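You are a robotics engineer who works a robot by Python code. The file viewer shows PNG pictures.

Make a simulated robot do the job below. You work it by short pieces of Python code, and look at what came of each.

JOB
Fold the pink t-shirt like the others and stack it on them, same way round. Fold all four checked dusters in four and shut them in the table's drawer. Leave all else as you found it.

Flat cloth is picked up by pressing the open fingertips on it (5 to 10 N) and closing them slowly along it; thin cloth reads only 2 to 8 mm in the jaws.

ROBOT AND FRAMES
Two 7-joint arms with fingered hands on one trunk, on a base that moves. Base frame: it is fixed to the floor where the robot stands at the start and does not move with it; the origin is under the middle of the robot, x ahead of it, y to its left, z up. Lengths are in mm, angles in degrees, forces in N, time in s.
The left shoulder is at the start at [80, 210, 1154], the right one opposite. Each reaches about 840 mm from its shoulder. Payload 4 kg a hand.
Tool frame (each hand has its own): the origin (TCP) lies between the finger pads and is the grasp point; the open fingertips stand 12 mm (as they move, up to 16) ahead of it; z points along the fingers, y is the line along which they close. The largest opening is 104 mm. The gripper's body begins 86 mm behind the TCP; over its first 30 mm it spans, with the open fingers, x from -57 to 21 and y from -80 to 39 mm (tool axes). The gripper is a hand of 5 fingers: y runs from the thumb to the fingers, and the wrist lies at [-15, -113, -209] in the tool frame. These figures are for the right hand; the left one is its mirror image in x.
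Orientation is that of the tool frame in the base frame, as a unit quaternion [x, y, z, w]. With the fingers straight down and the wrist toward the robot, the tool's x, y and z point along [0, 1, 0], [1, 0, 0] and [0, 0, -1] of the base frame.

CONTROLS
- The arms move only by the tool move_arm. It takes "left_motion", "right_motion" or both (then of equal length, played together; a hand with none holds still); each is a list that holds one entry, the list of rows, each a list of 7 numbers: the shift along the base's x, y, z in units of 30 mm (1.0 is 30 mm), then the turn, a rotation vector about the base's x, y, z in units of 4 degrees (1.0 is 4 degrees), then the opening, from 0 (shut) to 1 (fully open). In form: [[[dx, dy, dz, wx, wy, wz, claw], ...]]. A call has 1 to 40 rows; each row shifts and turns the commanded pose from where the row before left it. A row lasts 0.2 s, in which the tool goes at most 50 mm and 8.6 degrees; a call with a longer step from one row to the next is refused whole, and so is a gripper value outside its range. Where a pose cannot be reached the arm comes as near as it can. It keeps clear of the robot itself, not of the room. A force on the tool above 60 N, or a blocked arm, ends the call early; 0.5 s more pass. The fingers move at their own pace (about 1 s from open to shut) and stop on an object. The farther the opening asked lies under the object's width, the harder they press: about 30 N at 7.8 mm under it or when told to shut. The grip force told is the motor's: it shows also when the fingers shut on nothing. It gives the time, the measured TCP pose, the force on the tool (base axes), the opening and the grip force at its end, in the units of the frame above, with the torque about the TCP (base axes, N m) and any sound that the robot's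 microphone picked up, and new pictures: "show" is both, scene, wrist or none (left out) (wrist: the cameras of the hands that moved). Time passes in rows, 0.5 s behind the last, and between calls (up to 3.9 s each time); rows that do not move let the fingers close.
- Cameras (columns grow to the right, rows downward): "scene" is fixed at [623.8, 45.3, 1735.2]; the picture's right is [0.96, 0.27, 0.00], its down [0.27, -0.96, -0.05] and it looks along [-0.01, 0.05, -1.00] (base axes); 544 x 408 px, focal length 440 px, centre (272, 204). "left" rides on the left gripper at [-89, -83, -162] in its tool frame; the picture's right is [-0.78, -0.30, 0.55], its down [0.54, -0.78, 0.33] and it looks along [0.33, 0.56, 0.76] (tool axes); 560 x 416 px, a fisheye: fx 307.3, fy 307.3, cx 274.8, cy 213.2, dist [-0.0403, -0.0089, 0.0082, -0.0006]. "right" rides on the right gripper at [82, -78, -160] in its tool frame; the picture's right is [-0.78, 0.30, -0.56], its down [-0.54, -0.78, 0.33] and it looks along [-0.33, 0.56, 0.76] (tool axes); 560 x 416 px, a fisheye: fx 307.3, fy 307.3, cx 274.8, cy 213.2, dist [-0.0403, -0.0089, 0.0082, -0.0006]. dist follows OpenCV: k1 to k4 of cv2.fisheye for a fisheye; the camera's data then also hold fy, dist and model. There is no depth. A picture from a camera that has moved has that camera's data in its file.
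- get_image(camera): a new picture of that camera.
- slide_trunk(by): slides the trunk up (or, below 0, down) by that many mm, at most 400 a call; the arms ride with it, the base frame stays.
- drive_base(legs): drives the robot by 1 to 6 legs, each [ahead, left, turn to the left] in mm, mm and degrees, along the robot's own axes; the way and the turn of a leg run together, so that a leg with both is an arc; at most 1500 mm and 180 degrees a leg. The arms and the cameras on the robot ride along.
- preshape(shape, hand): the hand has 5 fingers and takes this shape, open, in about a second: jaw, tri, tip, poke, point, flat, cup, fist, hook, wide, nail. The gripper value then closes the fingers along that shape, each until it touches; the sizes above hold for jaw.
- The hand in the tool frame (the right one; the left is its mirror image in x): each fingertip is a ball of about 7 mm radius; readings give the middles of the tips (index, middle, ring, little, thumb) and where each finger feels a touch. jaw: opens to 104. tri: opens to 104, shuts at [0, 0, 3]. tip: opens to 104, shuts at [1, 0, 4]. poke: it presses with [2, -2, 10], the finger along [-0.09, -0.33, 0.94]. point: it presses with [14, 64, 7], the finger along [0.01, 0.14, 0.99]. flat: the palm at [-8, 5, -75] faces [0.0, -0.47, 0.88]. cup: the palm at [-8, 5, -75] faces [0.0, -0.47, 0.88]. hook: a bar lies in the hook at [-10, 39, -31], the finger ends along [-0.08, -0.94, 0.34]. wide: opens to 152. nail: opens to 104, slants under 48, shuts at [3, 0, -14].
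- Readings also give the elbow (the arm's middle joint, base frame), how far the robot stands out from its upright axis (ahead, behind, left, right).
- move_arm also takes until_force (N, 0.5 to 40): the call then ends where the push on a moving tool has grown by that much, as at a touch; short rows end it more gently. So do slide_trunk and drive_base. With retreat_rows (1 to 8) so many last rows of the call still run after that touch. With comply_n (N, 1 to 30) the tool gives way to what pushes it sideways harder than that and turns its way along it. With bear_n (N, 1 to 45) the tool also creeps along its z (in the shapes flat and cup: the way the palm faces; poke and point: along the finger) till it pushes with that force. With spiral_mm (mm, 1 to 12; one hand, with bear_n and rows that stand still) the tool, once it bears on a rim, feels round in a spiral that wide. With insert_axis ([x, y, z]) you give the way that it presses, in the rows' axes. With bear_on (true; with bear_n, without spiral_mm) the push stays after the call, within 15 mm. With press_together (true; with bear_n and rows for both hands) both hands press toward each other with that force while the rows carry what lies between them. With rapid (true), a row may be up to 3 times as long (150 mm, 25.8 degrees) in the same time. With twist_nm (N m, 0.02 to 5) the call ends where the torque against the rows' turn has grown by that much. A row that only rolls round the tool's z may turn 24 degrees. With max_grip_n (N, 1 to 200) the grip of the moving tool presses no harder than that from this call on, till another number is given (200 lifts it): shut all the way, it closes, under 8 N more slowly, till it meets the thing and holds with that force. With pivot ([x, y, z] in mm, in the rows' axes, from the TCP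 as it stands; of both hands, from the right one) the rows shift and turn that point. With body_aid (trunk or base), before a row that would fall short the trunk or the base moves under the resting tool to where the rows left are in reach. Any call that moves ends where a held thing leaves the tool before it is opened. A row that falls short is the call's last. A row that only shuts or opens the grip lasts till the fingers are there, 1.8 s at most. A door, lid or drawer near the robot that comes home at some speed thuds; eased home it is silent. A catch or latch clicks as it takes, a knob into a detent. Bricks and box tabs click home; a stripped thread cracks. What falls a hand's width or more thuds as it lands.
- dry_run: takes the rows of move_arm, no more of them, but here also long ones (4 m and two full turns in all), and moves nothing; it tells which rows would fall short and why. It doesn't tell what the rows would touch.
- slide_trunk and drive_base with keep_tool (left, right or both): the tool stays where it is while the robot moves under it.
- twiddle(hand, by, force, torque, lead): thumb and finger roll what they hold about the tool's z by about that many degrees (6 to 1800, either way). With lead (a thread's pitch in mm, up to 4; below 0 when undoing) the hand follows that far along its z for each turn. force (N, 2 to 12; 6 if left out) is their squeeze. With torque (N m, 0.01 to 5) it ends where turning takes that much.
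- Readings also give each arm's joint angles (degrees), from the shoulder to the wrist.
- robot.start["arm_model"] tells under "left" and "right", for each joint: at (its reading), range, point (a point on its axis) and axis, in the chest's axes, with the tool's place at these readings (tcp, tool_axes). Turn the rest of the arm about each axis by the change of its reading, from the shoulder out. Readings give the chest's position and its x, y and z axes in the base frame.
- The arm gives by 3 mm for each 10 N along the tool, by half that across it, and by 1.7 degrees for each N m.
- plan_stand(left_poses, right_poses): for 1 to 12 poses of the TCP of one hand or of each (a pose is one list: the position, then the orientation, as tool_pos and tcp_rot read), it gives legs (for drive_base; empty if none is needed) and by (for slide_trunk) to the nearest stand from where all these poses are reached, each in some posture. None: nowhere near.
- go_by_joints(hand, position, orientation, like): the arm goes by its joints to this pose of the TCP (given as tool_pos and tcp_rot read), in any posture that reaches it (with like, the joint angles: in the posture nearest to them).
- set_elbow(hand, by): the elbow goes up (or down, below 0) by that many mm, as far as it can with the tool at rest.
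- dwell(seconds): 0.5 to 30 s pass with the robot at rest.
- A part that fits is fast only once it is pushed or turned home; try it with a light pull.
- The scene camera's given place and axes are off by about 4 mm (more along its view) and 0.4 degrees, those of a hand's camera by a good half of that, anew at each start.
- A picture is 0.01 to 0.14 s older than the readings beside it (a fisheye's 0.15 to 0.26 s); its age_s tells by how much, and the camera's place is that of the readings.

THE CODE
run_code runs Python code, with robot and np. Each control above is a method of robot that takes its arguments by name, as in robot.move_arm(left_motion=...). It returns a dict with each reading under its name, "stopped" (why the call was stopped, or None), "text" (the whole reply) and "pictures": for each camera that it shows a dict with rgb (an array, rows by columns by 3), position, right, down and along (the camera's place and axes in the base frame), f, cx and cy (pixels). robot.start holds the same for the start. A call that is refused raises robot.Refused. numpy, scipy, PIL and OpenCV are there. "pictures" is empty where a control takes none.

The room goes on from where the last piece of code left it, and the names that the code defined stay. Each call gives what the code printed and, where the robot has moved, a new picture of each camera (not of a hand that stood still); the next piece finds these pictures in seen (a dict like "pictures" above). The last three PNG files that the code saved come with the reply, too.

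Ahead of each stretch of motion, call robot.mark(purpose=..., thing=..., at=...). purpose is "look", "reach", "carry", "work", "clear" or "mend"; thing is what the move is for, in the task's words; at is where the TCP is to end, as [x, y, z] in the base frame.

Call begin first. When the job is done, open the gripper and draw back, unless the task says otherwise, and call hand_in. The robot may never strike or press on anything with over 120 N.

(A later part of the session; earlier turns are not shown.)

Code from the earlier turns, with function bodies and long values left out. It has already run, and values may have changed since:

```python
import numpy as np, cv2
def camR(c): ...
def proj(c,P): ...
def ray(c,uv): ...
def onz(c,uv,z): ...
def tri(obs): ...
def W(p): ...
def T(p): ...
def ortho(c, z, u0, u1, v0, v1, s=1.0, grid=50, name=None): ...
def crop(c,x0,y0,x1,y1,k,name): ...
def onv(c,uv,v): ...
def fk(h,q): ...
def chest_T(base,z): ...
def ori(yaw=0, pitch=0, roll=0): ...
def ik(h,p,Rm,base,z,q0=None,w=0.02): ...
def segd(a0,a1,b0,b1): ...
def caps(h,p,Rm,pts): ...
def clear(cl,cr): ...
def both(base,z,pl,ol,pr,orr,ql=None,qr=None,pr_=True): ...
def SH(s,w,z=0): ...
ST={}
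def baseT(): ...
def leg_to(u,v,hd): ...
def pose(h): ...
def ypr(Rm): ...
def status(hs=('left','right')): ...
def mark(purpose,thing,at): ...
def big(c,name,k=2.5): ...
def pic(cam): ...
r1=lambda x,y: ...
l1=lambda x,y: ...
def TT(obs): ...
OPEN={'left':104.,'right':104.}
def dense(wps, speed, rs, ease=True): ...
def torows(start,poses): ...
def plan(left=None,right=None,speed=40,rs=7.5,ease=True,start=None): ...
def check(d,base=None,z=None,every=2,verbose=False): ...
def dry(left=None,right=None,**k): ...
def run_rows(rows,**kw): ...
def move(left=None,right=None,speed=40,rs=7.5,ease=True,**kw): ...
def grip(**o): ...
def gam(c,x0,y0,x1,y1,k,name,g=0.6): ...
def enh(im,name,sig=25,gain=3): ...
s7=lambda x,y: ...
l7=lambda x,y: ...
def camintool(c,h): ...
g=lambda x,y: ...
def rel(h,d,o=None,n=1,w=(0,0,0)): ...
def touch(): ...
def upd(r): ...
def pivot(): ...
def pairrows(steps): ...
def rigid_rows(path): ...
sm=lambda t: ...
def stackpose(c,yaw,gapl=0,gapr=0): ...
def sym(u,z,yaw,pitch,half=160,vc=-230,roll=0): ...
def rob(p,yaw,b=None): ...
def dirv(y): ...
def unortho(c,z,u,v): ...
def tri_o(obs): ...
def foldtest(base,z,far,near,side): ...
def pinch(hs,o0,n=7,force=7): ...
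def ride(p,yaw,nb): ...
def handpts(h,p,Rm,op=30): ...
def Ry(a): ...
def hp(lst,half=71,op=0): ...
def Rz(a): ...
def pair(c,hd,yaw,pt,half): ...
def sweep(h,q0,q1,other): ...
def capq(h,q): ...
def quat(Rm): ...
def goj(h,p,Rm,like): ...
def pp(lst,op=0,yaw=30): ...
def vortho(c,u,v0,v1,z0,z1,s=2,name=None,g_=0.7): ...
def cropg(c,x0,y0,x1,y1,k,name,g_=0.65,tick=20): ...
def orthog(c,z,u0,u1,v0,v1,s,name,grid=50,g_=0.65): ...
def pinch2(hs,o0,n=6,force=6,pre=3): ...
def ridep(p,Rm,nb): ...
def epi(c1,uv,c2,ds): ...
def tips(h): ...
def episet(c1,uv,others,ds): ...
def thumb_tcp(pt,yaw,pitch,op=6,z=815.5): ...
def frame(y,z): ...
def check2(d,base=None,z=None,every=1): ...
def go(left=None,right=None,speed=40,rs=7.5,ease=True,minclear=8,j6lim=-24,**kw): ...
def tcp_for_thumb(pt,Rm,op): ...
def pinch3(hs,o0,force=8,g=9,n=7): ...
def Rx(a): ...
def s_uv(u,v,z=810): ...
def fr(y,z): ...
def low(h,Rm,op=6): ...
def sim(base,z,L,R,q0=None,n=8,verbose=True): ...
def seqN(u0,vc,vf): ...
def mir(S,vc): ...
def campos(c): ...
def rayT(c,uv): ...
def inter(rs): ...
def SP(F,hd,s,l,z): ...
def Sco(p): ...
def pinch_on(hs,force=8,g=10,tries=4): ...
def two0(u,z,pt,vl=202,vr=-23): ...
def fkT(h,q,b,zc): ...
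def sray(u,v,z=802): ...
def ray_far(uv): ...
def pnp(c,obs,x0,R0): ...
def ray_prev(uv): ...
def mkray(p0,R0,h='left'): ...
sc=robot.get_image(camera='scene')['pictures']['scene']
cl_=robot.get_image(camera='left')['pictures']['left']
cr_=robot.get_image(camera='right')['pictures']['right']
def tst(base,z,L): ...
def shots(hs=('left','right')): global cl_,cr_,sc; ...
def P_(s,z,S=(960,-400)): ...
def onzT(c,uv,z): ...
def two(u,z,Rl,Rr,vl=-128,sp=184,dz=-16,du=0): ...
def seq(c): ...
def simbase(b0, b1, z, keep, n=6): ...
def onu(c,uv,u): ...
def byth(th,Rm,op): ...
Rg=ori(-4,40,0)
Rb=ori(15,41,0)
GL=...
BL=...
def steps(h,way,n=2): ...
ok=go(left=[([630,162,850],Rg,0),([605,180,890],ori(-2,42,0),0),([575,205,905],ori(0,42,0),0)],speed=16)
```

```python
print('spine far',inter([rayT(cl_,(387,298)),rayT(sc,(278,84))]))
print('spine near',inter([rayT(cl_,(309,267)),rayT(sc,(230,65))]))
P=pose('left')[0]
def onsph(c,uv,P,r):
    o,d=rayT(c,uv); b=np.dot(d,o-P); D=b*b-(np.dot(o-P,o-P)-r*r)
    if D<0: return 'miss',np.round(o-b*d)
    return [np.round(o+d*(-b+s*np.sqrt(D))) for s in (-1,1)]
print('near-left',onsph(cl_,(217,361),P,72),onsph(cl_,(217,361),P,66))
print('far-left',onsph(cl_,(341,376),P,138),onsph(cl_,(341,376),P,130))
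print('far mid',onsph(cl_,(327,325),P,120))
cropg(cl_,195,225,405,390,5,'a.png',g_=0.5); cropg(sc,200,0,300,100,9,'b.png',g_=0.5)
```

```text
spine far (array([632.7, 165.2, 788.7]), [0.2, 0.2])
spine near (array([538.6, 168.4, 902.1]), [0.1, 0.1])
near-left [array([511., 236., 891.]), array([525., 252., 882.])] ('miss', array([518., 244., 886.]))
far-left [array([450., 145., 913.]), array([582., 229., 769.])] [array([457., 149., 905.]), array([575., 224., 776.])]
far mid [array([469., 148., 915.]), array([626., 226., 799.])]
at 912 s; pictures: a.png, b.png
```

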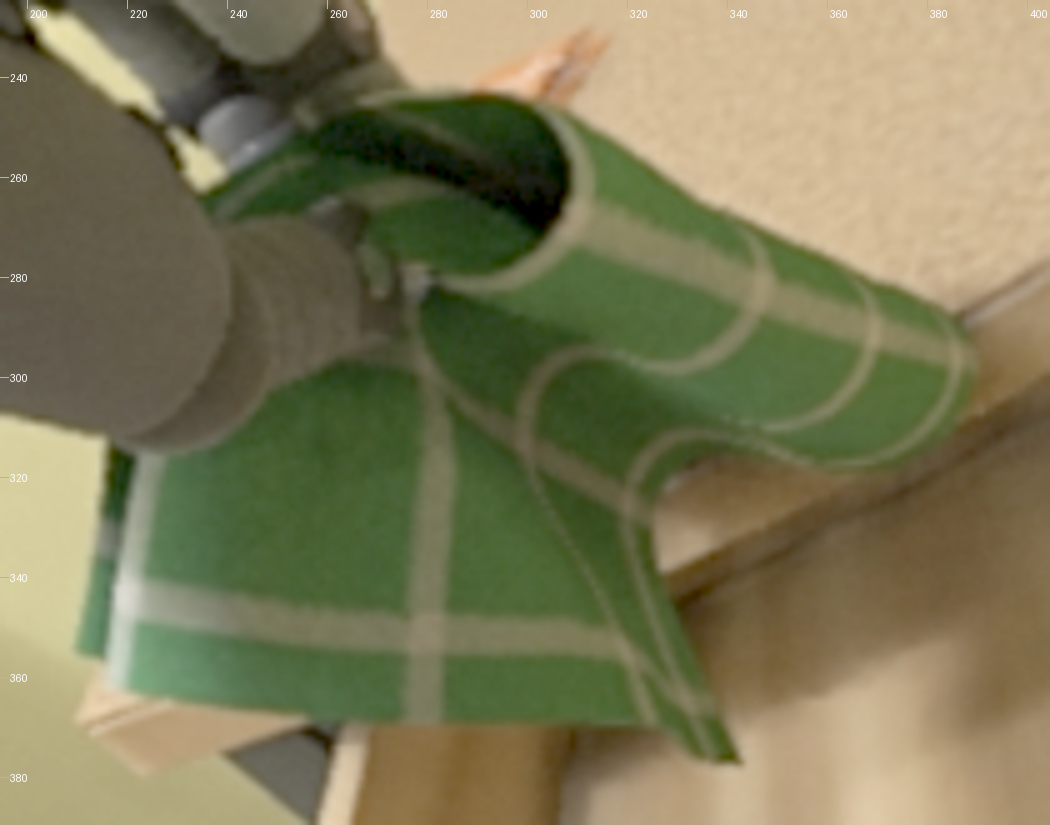

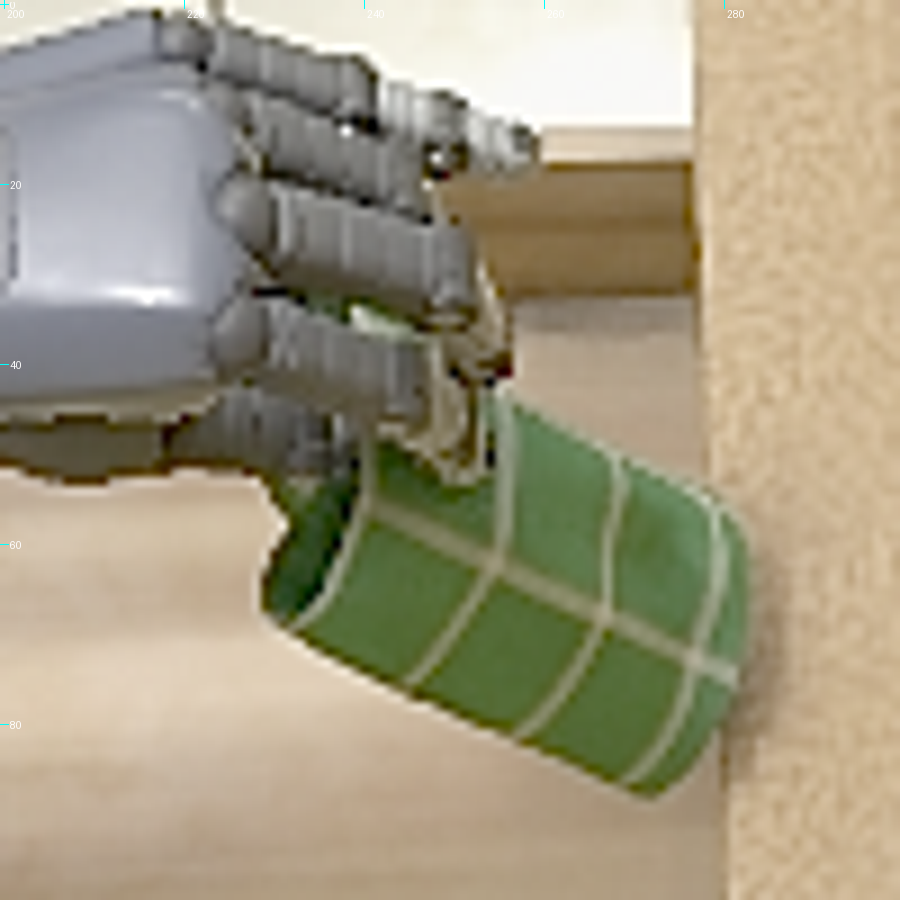

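```python
mark('carry','green duster',[590,280,826])
ok=go(left=[([552,235,895],ori(0,42,0),0),([552,265,860],ori(0,40,0),0),([570,278,835],ori(0,38,0),0),([590,282,826],ori(0,37,0),0)],speed=15)
status(['left']); shots(['left'])
```

```text
rows 11 clear (226, ('cam', 'cam'), 0) j6max {'left': -27} err 0 shelf top 0 umax 618 vmin 0 zlow 1000000000 {'left': [-75, -45, 60, 116, -16, -28, 57]}
  >> left joints allow a turn about the tool's z of: [30.0, -310.0] | stops so far: 1
t 915.2 stopped None base [103.5   9.3   0.6] chest z 1113.3
  left [590.8 282.8 825.6] ypr [ 0.  37.2  0.1] w 5.7 g 14.5 F [-1.9 -0.   0.2] q [-74 -46  59 117 -17 -28  59] elb [102.2 426.2 913. ]
at 915 s; pictures: scene, left, s.png, l.png
```

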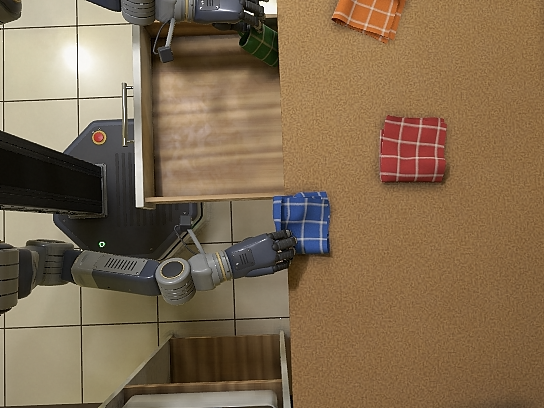

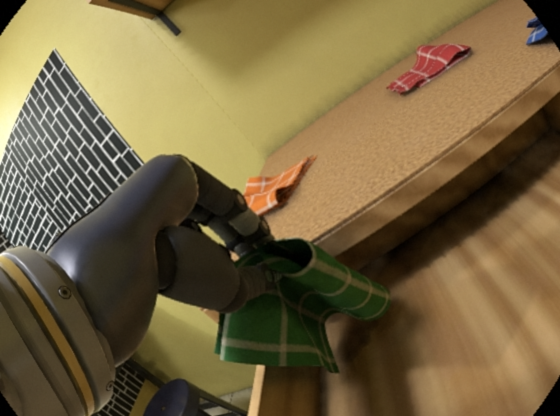

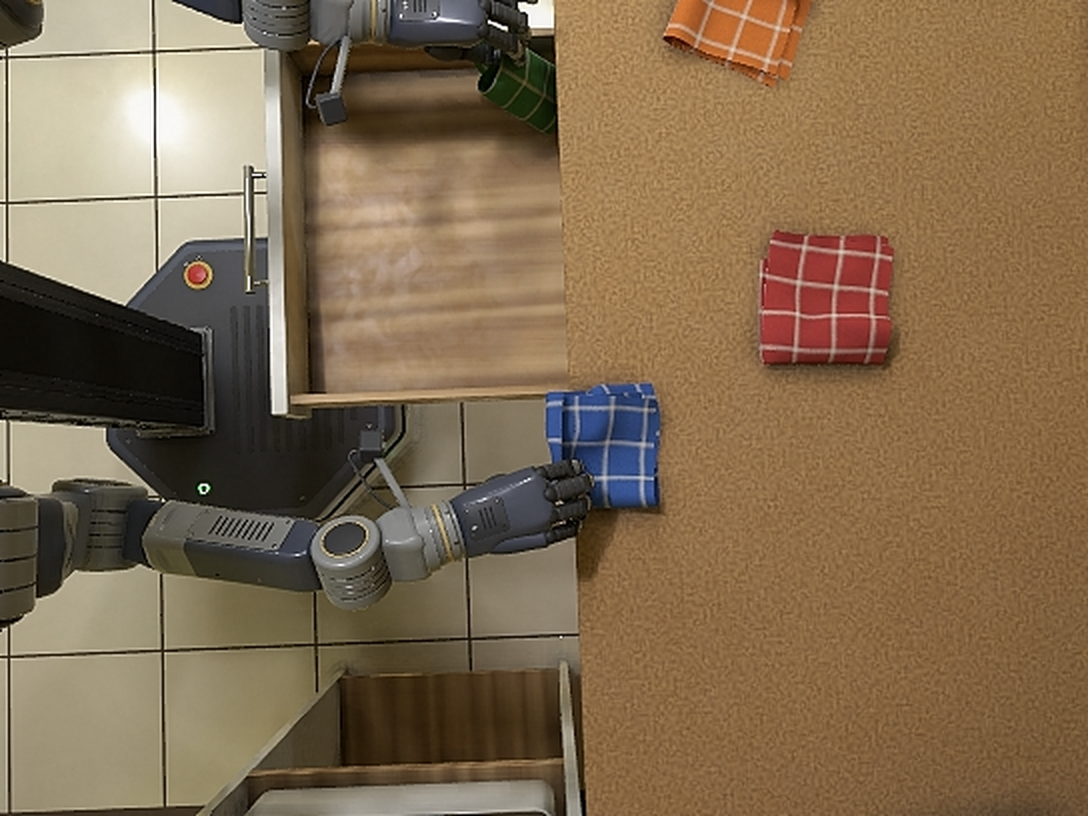

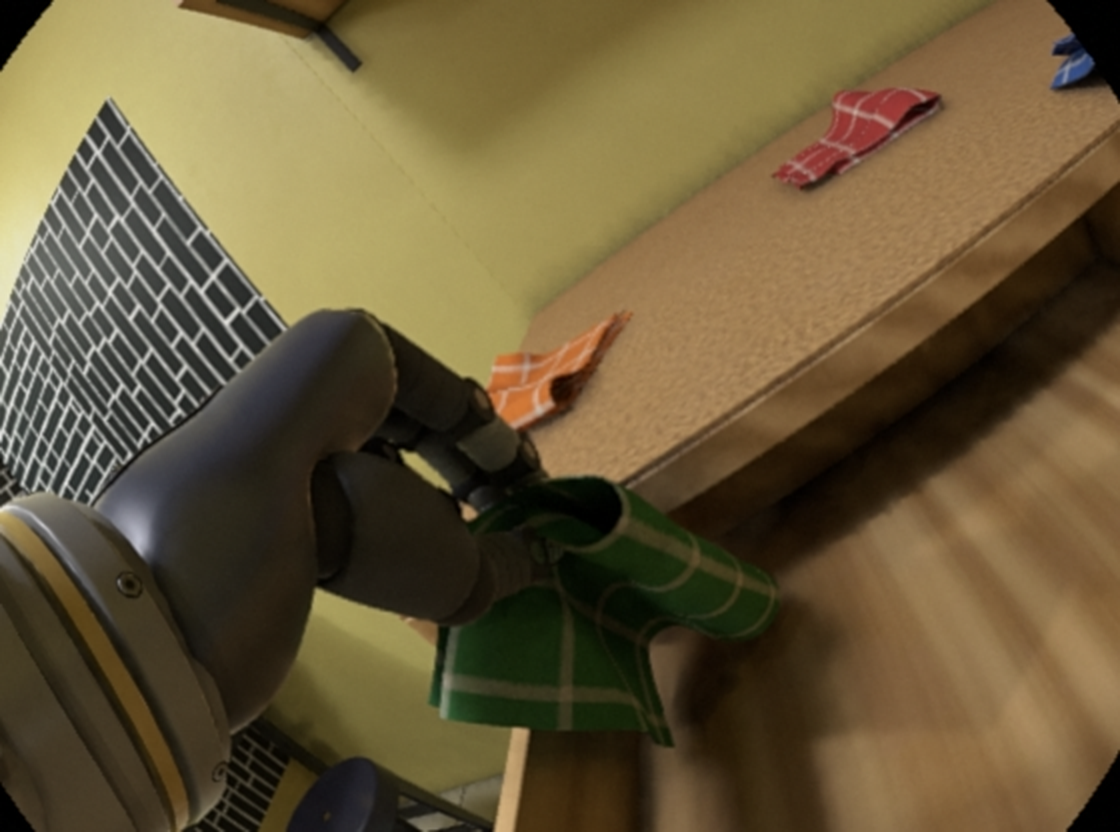

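```python
DOUT=328
def dclear(h,p,Rm,q0=None,base=None,z=None):
    base=baseT() if base is None else base; z=ST['chest position'][2] if z is None else z
    q=np.array(ST[h+'_joint angles'],float) if q0 is None else q0
    for i in range(4): q,e1,e2,pts=ik(h,p,Rm,base,z,q)
    cp=caps(h,np.array(p,float),Rm,pts); u0=641-DOUT
    boxes={'front':([u0,-86,668],[u0+18,360,768]),'Lwall':([u0,335,668],[700,347,757]),'Rwall':([u0,-74,668],[700,-62,757]),'table':([636,-880,770],[1237,400,799])}
    out={}
    for nm,(lo,hi) in boxes.items():
        best=(1e9,None)
        for k,(a,b,r_) in cp.items():
            X=np.array(a)[None]+np.linspace(0,1,25)[:,None]*(np.array(b)-np.array(a))[None]
            d=np.linalg.norm(np.maximum(0,np.maximum(np.array(lo)-X,X-np.array(hi))),axis=1).min()-r_
            if d<best[0]: best=(round(d),k)
        out[nm]=best
    return out,[int(x) for x in np.round(q)],round(e1)
p,Rm=pose('left'); q,e1,e2,pts=ik('left',p,Rm,baseT(),1113,np.array(ST['left_joint angles'],float))
for k,(a,b,r_) in caps('left',p,Rm,pts).items(): print(k,np.round(Rm.T@(a-p)),np.round(Rm.T@(b-p)),r_)
for u in (480,510):
  for pt in (15,22,30):
    print(u,pt,dclear('left',[u,235,705],ori(0,pt,0)))
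```

```text
up [ -62. -155. -479.] [ 146. -337. -361.] 62
fore [ 146. -337. -361.] [  15. -113. -209.] 52
wrist [  15. -113. -209.] [  15.  -50. -120.] 48
hand [  15.  -50. -120.] [ 15.  10. -60.] 45
fing [ 15.  10. -60.] [ 8.  0. -0.] 28
cam [ -82.  -78. -160.] [ -20.  -95. -170.] 25
480 15 ({'front': (27, 'wrist'), 'Lwall': (40, 'hand'), 'Rwall': (205, 'cam'), 'table': (117, 'hand')}, [-69, -48, 36, 118, -18, -41, 61], 0)
480 22 ({'front': (8, 'wrist'), 'Lwall': (40, 'hand'), 'Rwall': (200, 'cam'), 'table': (124, 'hand')}, [-57, -46, 28, 116, -34, -32, 67], 0)
480 30 ({'front': (-15, 'wrist'), 'Lwall': (40, 'hand'), 'Rwall': (195, 'cam'), 'table': (133, 'hand')}, [-37, -42, 19, 112, -57, -17, 76], 0)
510 15 ({'front': (46, 'wrist'), 'Lwall': (40, 'hand'), 'Rwall': (205, 'cam'), 'table': (87, 'hand')}, [-76, -45, 44, 114, -13, -42, 58], 0)
510 22 ({'front': (24, 'wrist'), 'Lwall': (40, 'hand'), 'Rwall': (200, 'cam'), 'table': (94, 'hand')}, [-65, -42, 36, 113, -28, -34, 63], 0)
510 30 ({'front': (-2, 'wrist'), 'Lwall': (40, 'hand'), 'Rwall': (195, 'cam'), 'table': (103, 'hand')}, [-48, -39, 27, 109, -49, -22, 73], 0)
at 915 s; pictures: none, as the robot has not moved
```

```python
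way=[([572,270,802],ori(0,36,0),0),([548,254,772],ori(0,33,0),0),([527,241,742],ori(0,29,0),0)]
print(dclear('left',*way[-1][:2]))
mark('carry','green duster',[505,230,708])
ok=go(left=way,speed=13,j6lim=-20)
status(['left']); shots(['left'])
```

```text
({'front': (42, 'wrist'), 'Lwall': (45, 'hand'), 'Rwall': (213, 'cam'), 'table': (84, 'hand')}, [-61, -42, 37, 115, -33, -29, 64], 0)
rows 10 clear (251, ('cam', 'cam'), 9) j6max {'left': -26} err 0 shelf top 0 umax 615 vmin 0 zlow 1000000000 {'left': [-59, -41, 36, 115, -31, -28, 62]}
  >> left joints allow a turn about the tool's z of: [40.0, -130.0] | stops so far: 1
t 917.9 stopped None base [103.5   9.3   0.6] chest z 1112.8
  left [526.1 240.2 741.9] ypr [ 0.3 28.6 -0.2] w 5.6 g 14.7 F [-1.4  2.  -0.3] q [-57 -42  35 116 -32 -29  62] elb [ 57.4 388.  899. ]
at 918 s; pictures: scene, left, s.png, l.png
```

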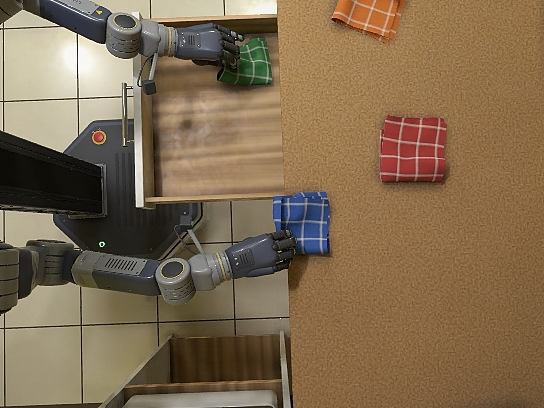

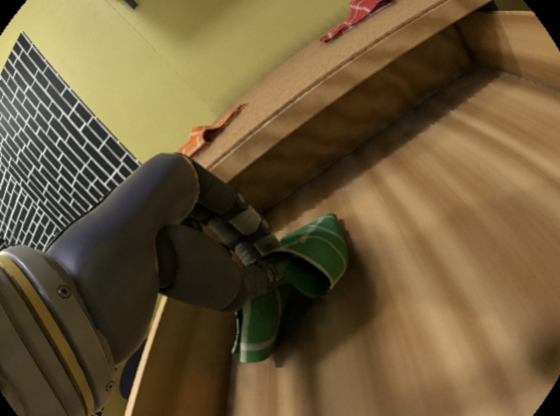

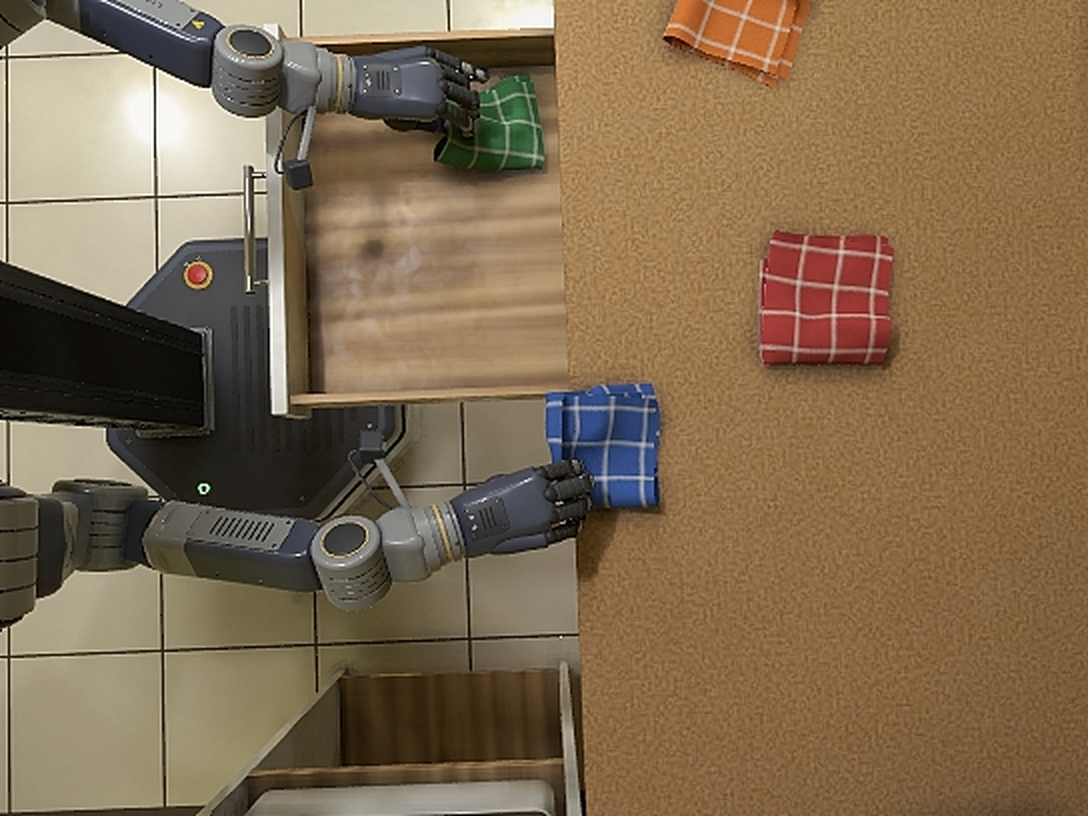

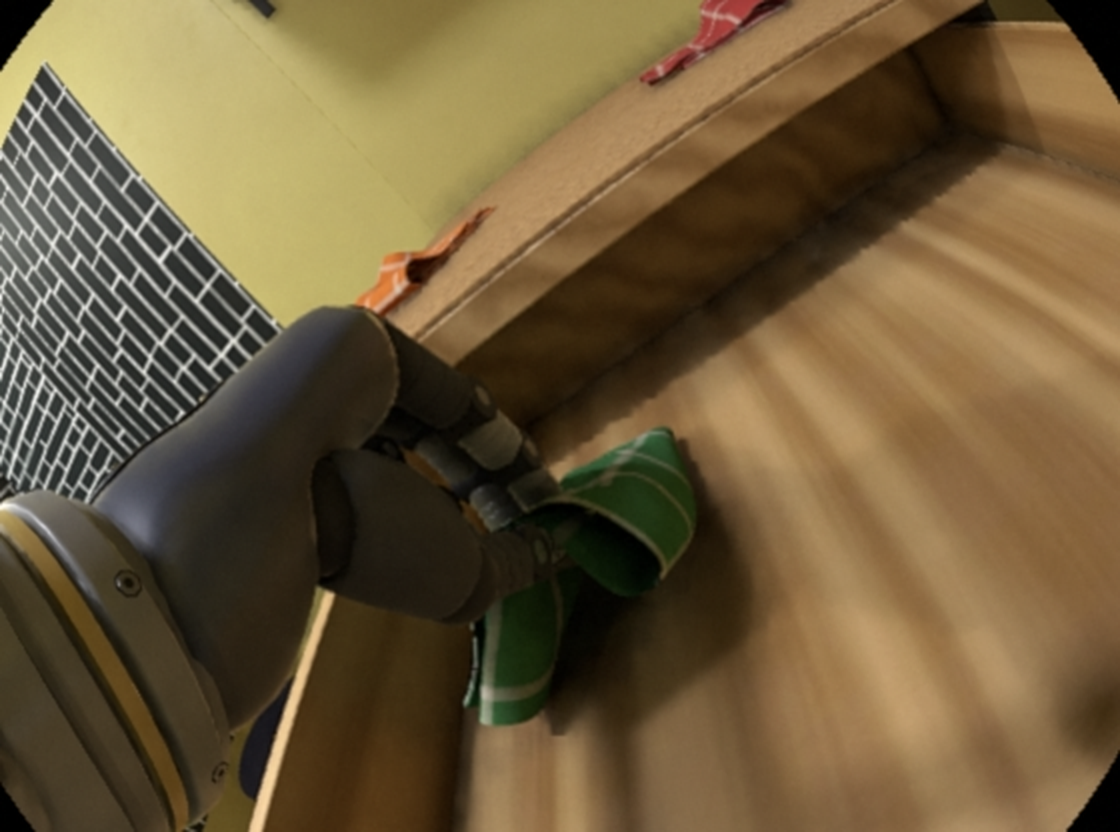

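```python
print('back corner',onzT(cl_,(477,67),680),'left back',onzT(cl_,(262,213),680))
Rf=ori(0,24,0)
way=[([515,231,724],ori(0,26,0),0),([506,222,710],Rf,0)]
print(dclear('left',*way[-1][:2]),dclear('left',[492,222,722],ori(0,22,0)))
ok=go(left=way,speed=9,j6lim=-20,ease=False)
status(['left'])
mark('clear','green duster',[480,222,790])
if ok:
    rows=steps('left',[([506,222,712],Rf,18),([504,222,716],Rf,36)],2)+rel('left',[0,0,0],36,1)
    upd(robot.move_arm(left_motion=[rows])); OPEN['left']=36
shots(['left'])
ok=ok and go(left=[([488,222,730],ori(0,22,0),38),([478,222,790],ori(0,22,0),38)],speed=16,j6lim=-20)
status(['left']); l0=cl_; shots(['left']); cropg(l0,190,170,400,390,4,'a.png',g_=0.5)
```

```text
back corner [722.1 -54.6 680. ] left back [729.1 305.  680. ]
({'front': (20, 'wrist'), 'Lwall': (54, 'hand'), 'Rwall': (188, 'cam'), 'table': (100, 'hand')}, [-57, -40, 31, 114, -32, -32, 61], 0) ({'front': (29, 'wrist'), 'Lwall': (56, 'hand'), 'Rwall': (194, 'cam'), 'table': (112, 'hand')}, [-59, -43, 30, 118, -28, -36, 60], 0)
rows 5 clear (240, ('cam', 'cam'), 4) j6max {'left': -30} err 0 shelf top 0 umax 550 vmin 0 zlow 1000000000 {'left': [-57, -40, 31, 114, -32, -32, 62]}
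  >> left joints allow a turn about the tool's z of: [40.0, -130.0] | stops so far: 1
t 919.4 stopped None base [103.5   9.3   0.6] chest z 1112.8
  left [506.9 222.6 710.6] ypr [-0.2 24.3  0. ] w 5.6 g 15.0 F [-0.7  0.   0.7] q [-55 -40  29 115 -33 -31  62] elb [ 55.2 381.4 895. ]
rows 7 clear (240, ('cam', 'cam'), 0) j6max {'left': -34} err 0 shelf top 0 umax 527 vmin 0 zlow 1000000000 {'left': [-61, -48, 35, 132, -18, -46, 54]}
  >> left joints allow a turn about the tool's z of: [30.0, -90.0] | stops so far: 1
t 922.5 stopped None base [103.5   9.3   0.6] chest z 1112.4
  left [478.4 222.9 789.3] ypr [-0.1 21.8  0.1] w 36.3 g 0.1 F [-1.6  1.3 -0.2] q [-60 -49  34 133 -19 -45  55] elb [ 54.5 418.4 929. ]
at 923 s; pictures: scene, left, s.png, l.png, a.png
```

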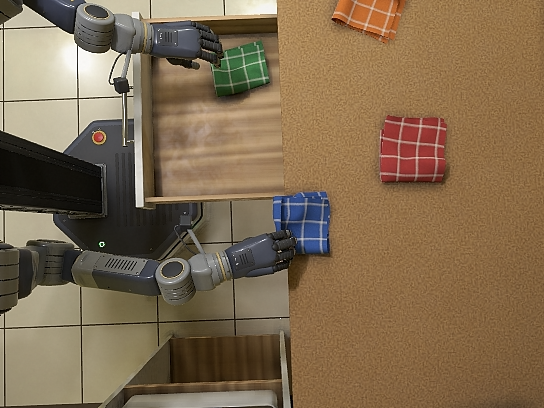

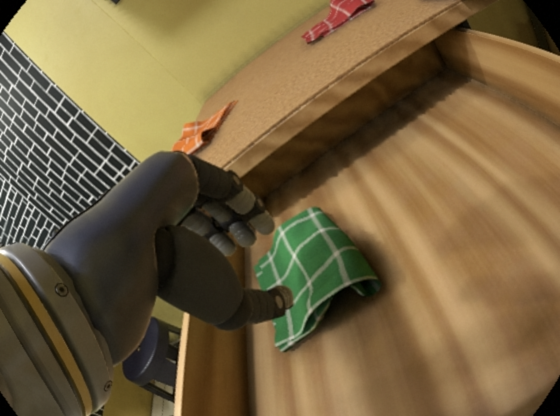

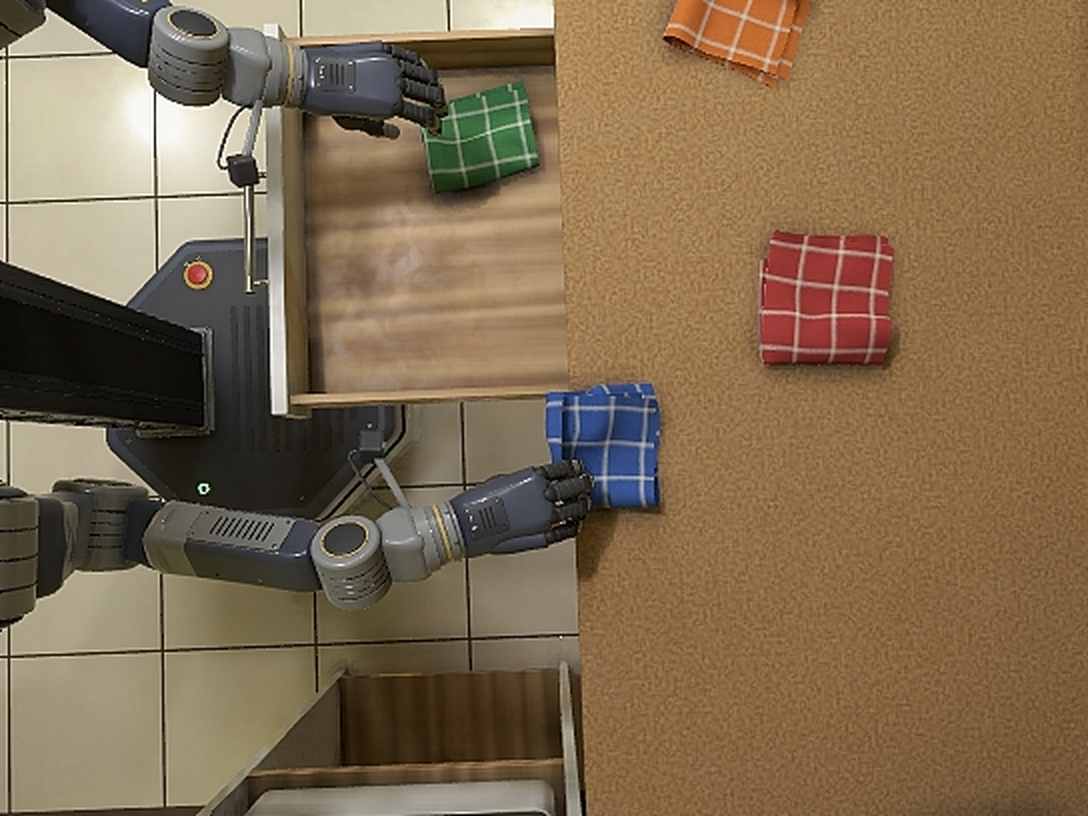

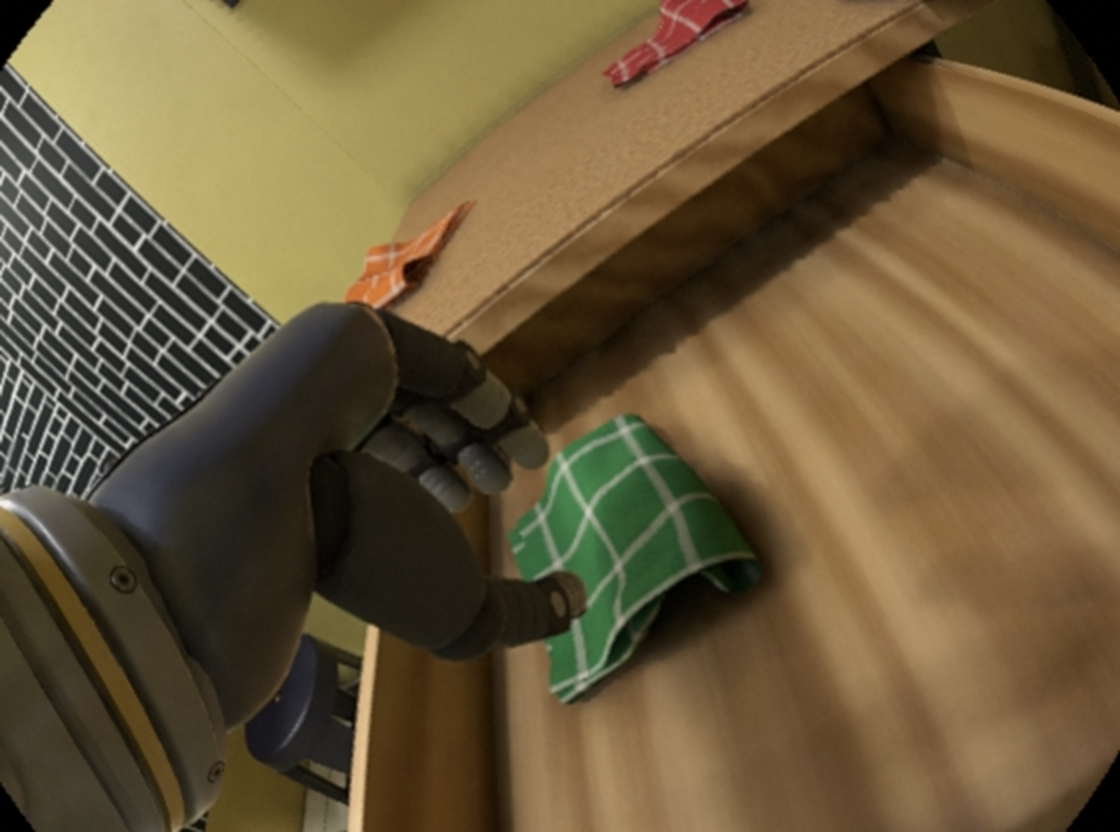

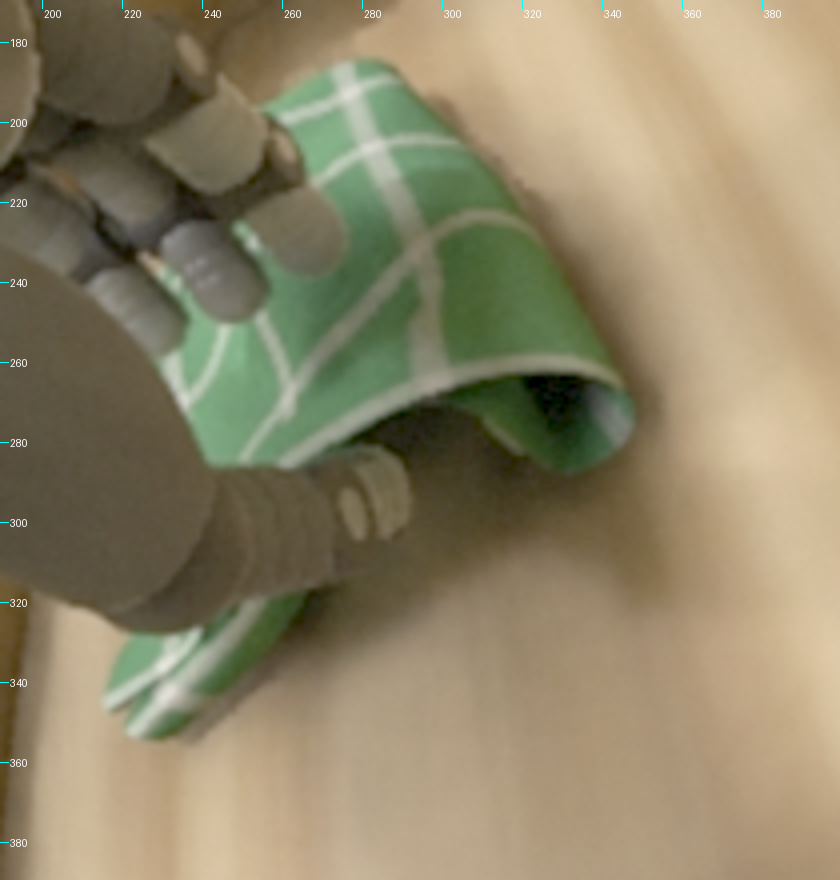

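```python
cropg(sc,200,30,280,105,11,'a.png',g_=0.6); cropg(cl_,245,195,395,360,6,'b.png',g_=0.6)
```

```text
at 923 s; pictures: a.png, b.png
```

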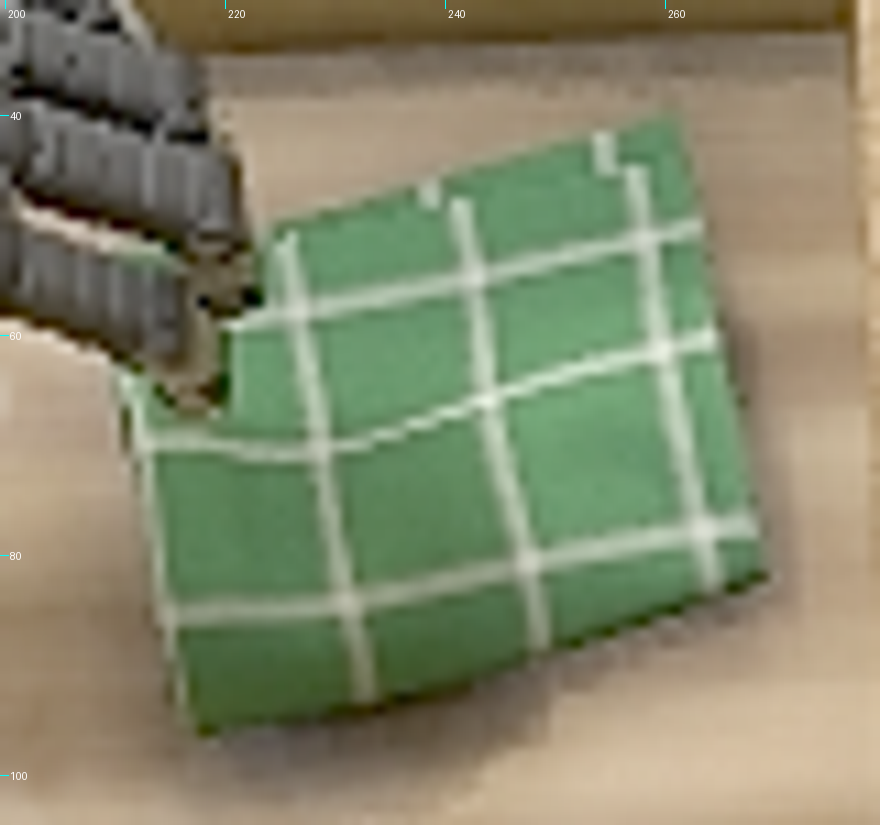

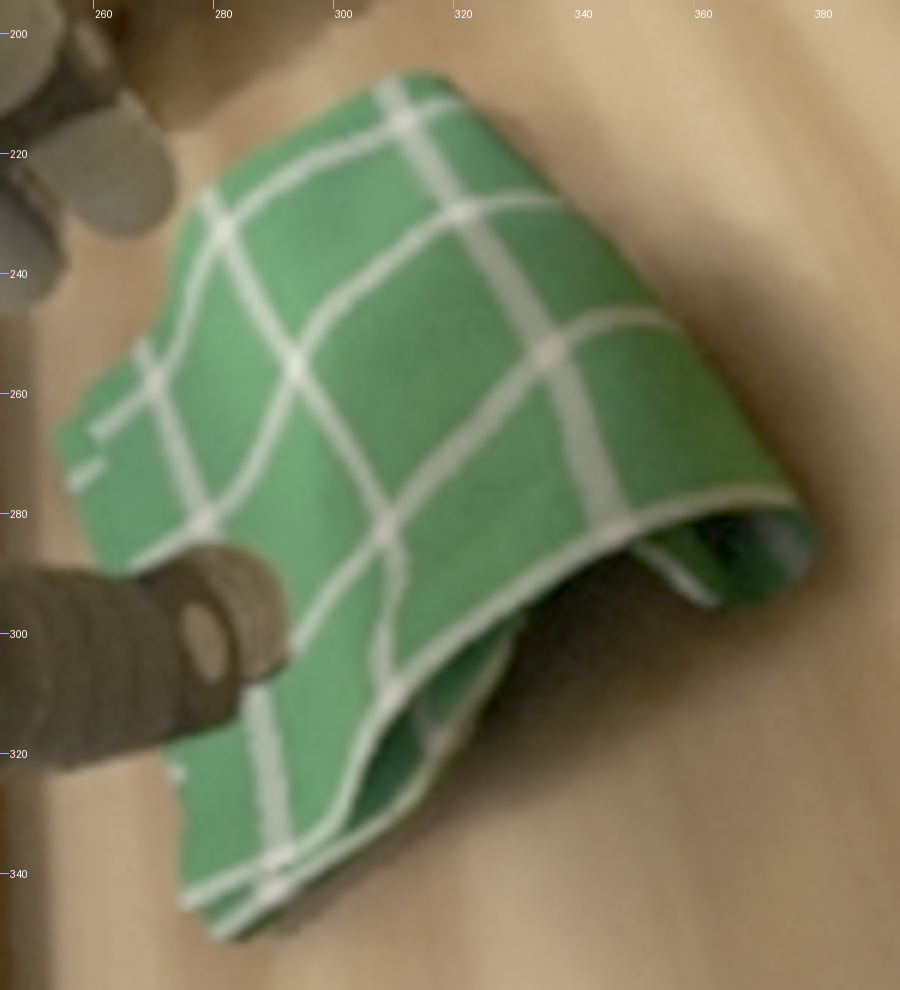

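```python
S_=[(215,85.5),(231.2,84.5),(247.5,80.7),(263.3,77.7),(213,69.7),(228.6,70.3),(244.1,66),(259.7,61.4),(242.5,54.6),(258.2,51)]
L_=[(346.7,283.5),(336,253.5),(321.5,230),(311.8,215),(309.7,310),(309,283),(293.7,255.5),(281.5,232.5),(278.5,282),(270,258.5)]
for a,b in zip(S_,L_): print(inter([rayT(sc,a),rayT(cl_,b)]))
```

```text
(array([486. , 195.4, 715.8]), [3.8, 3.8])
(array([524. , 197.5, 712.8]), [3.9, 3.9])
(array([562.8, 204.9, 712.3]), [3.5, 3.5])
(array([600.3, 213. , 706.3]), [3.6, 3.6])
(array([481.7, 233.5, 714.4]), [3.3, 3.3])
(array([517.8, 234.4, 704.4]), [3.4, 3.4])
(array([555.4, 241.7, 710.2]), [3.8, 3.8])
(array([592.9, 249.4, 715. ]), [3.5, 3.5])
(array([551.4, 275.9, 693. ]), [3.3, 3.3])
(array([589.7, 282.4, 695.5]), [3.4, 3.4])
at 923 s; pictures: none, as the robot has not moved
```

```python
Rp_=ori(14,2,0)
print(dclear('left',[535,214,697],Rp_))
mark('work','green duster: pat flat',[535,214,698])
ok=go(left=[([520,218,770],ori(10,8,0),50),([535,214,730],Rp_,56)],speed=22)
if ok: ok=go(left=[([535,214,690],Rp_,56)],speed=5,ease=False,until_force=5)
status(['left']); shots(['left'])
```

```text
({'front': (48, 'fore'), 'Lwall': (60, 'hand'), 'Rwall': (176, 'cam'), 'table': (53, 'hand')}, [-62, -10, 50, 109, -10, -68, 29], 0)
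rows 6 clear (194, ('cam', 'cam'), 5) j6max {'left': -53} err 0 shelf top 0 umax 584 vmin 0 zlow 1000000000 {'left': [-89, -17, 72, 113, -6, -75, 36]}
  >> left joints allow a turn about the tool's z of: [80.0, -200.0] | stops so far: 1
rows 9 clear (193, ('cam', 'cam'), 0) j6max {'left': -68} err 0 shelf top 0 umax 584 vmin 0 zlow 1000000000 {'left': [-84, -20, 63, 108, -7, -68, 42]}
  >> left joints allow a turn about the tool's z of: [80.0, -190.0] | stops so far: 1 | stopped in row 9 (left hand): the force on the tool changed by as much as was asked; the commanded pose now lies on the row's line, as far along as the tool got
t 926.7 stopped stopped in row 9 (left hand): the force on the tool changed by as much as was asked; the commanded pose now lies on the row's line, as far along as the tool got base [103.5   9.3   0.6] chest z 1113.0
  left [535.1 214.4 695.4] ypr [14.1  2.  -0.2] w 55.6 g 0.1 F [0.4 0.4 2.2] q [-83 -21  62 110  -7 -69  42] elb [150.3 330.9 836. ]
at 927 s; pictures: scene, left, s.png, l.png
```

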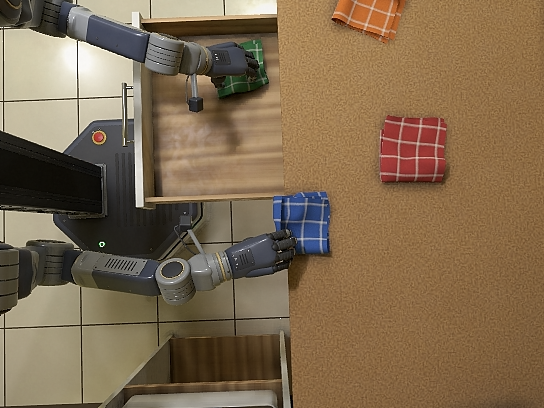

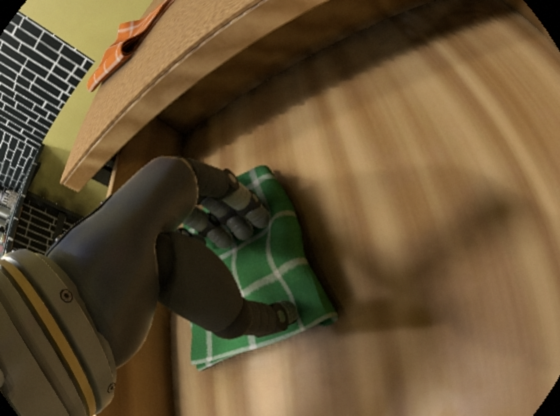

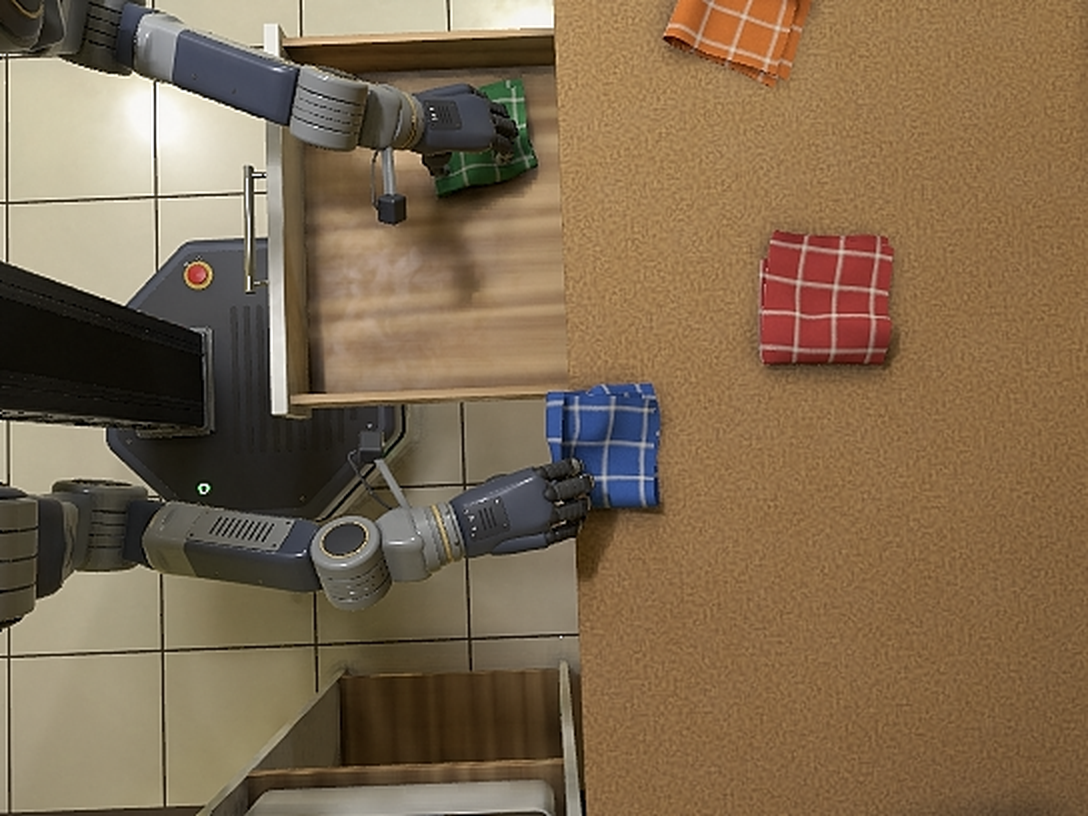

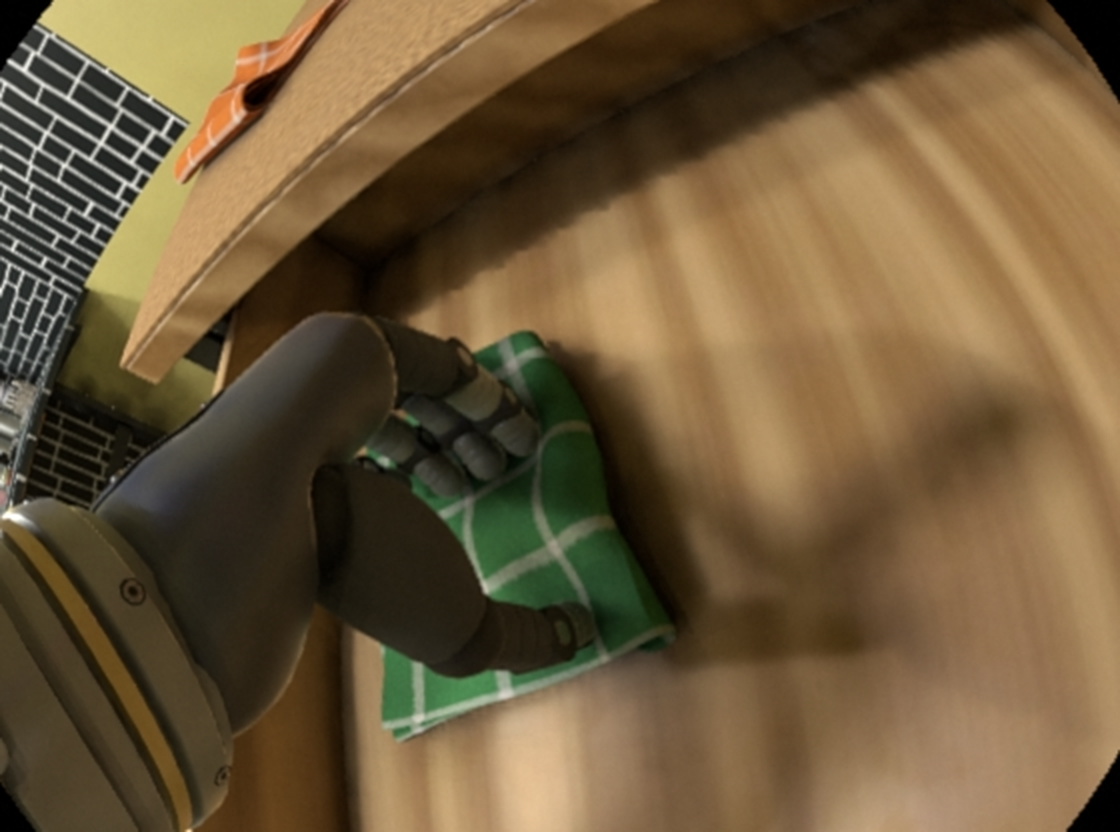

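```python
pr,Rr_=pose('right')
mark('mend','blue duster: slide to the edge for a full grip',[612,-171,817])
ok=go(left=[([533,214,740],Rp_,56),([520,205,830],ori(5,25,0),50)],right=[([629,-167,818],Rr_,0),([611,-171,817],Rr_,0)],speed=18)
status(); shots()
cropg(cr_,135,150,335,345,5,'b.png',g_=0.45)
```

```text
rows 9 clear (196, ('cam', 'cam'), 1) j6max {'left': -61, 'right': -34} err 0 shelf top 0 umax 665 vmin -296 zlow 824 {'left': [-75, -35, 47, 132, -19, -61, 50], 'right': [3, -10, 8, 111, 49, -34, -48]}
  >> left joints allow a turn about the tool's z of: [40.0, -270.0] | right joints allow a turn about the tool's z of: [10.0, -300.0] | stops so far: 1
t 929.0 stopped None base [103.5   9.3   0.6] chest z 1113.3
  left [519.8 204.1 829.5] ypr [ 4.8 25.1  0.1] w 49.1 g 0.0 F [ 2.8 -0.6 -1.6] q [-73 -36  45 133 -20 -61  52] elb [113.9 394.  880. ]
  right [ 611.1 -171.1  817.1] ypr [15.1 41.1  0.2] w 1.3 g 14.9 F [-0.4  1.   0.7] q [  3 -11   8 112  49 -34 -48] elb [ 112.5 -195.8  822. ]
at 929 s; pictures: scene, right, left, l.png, r.png, b.png
```

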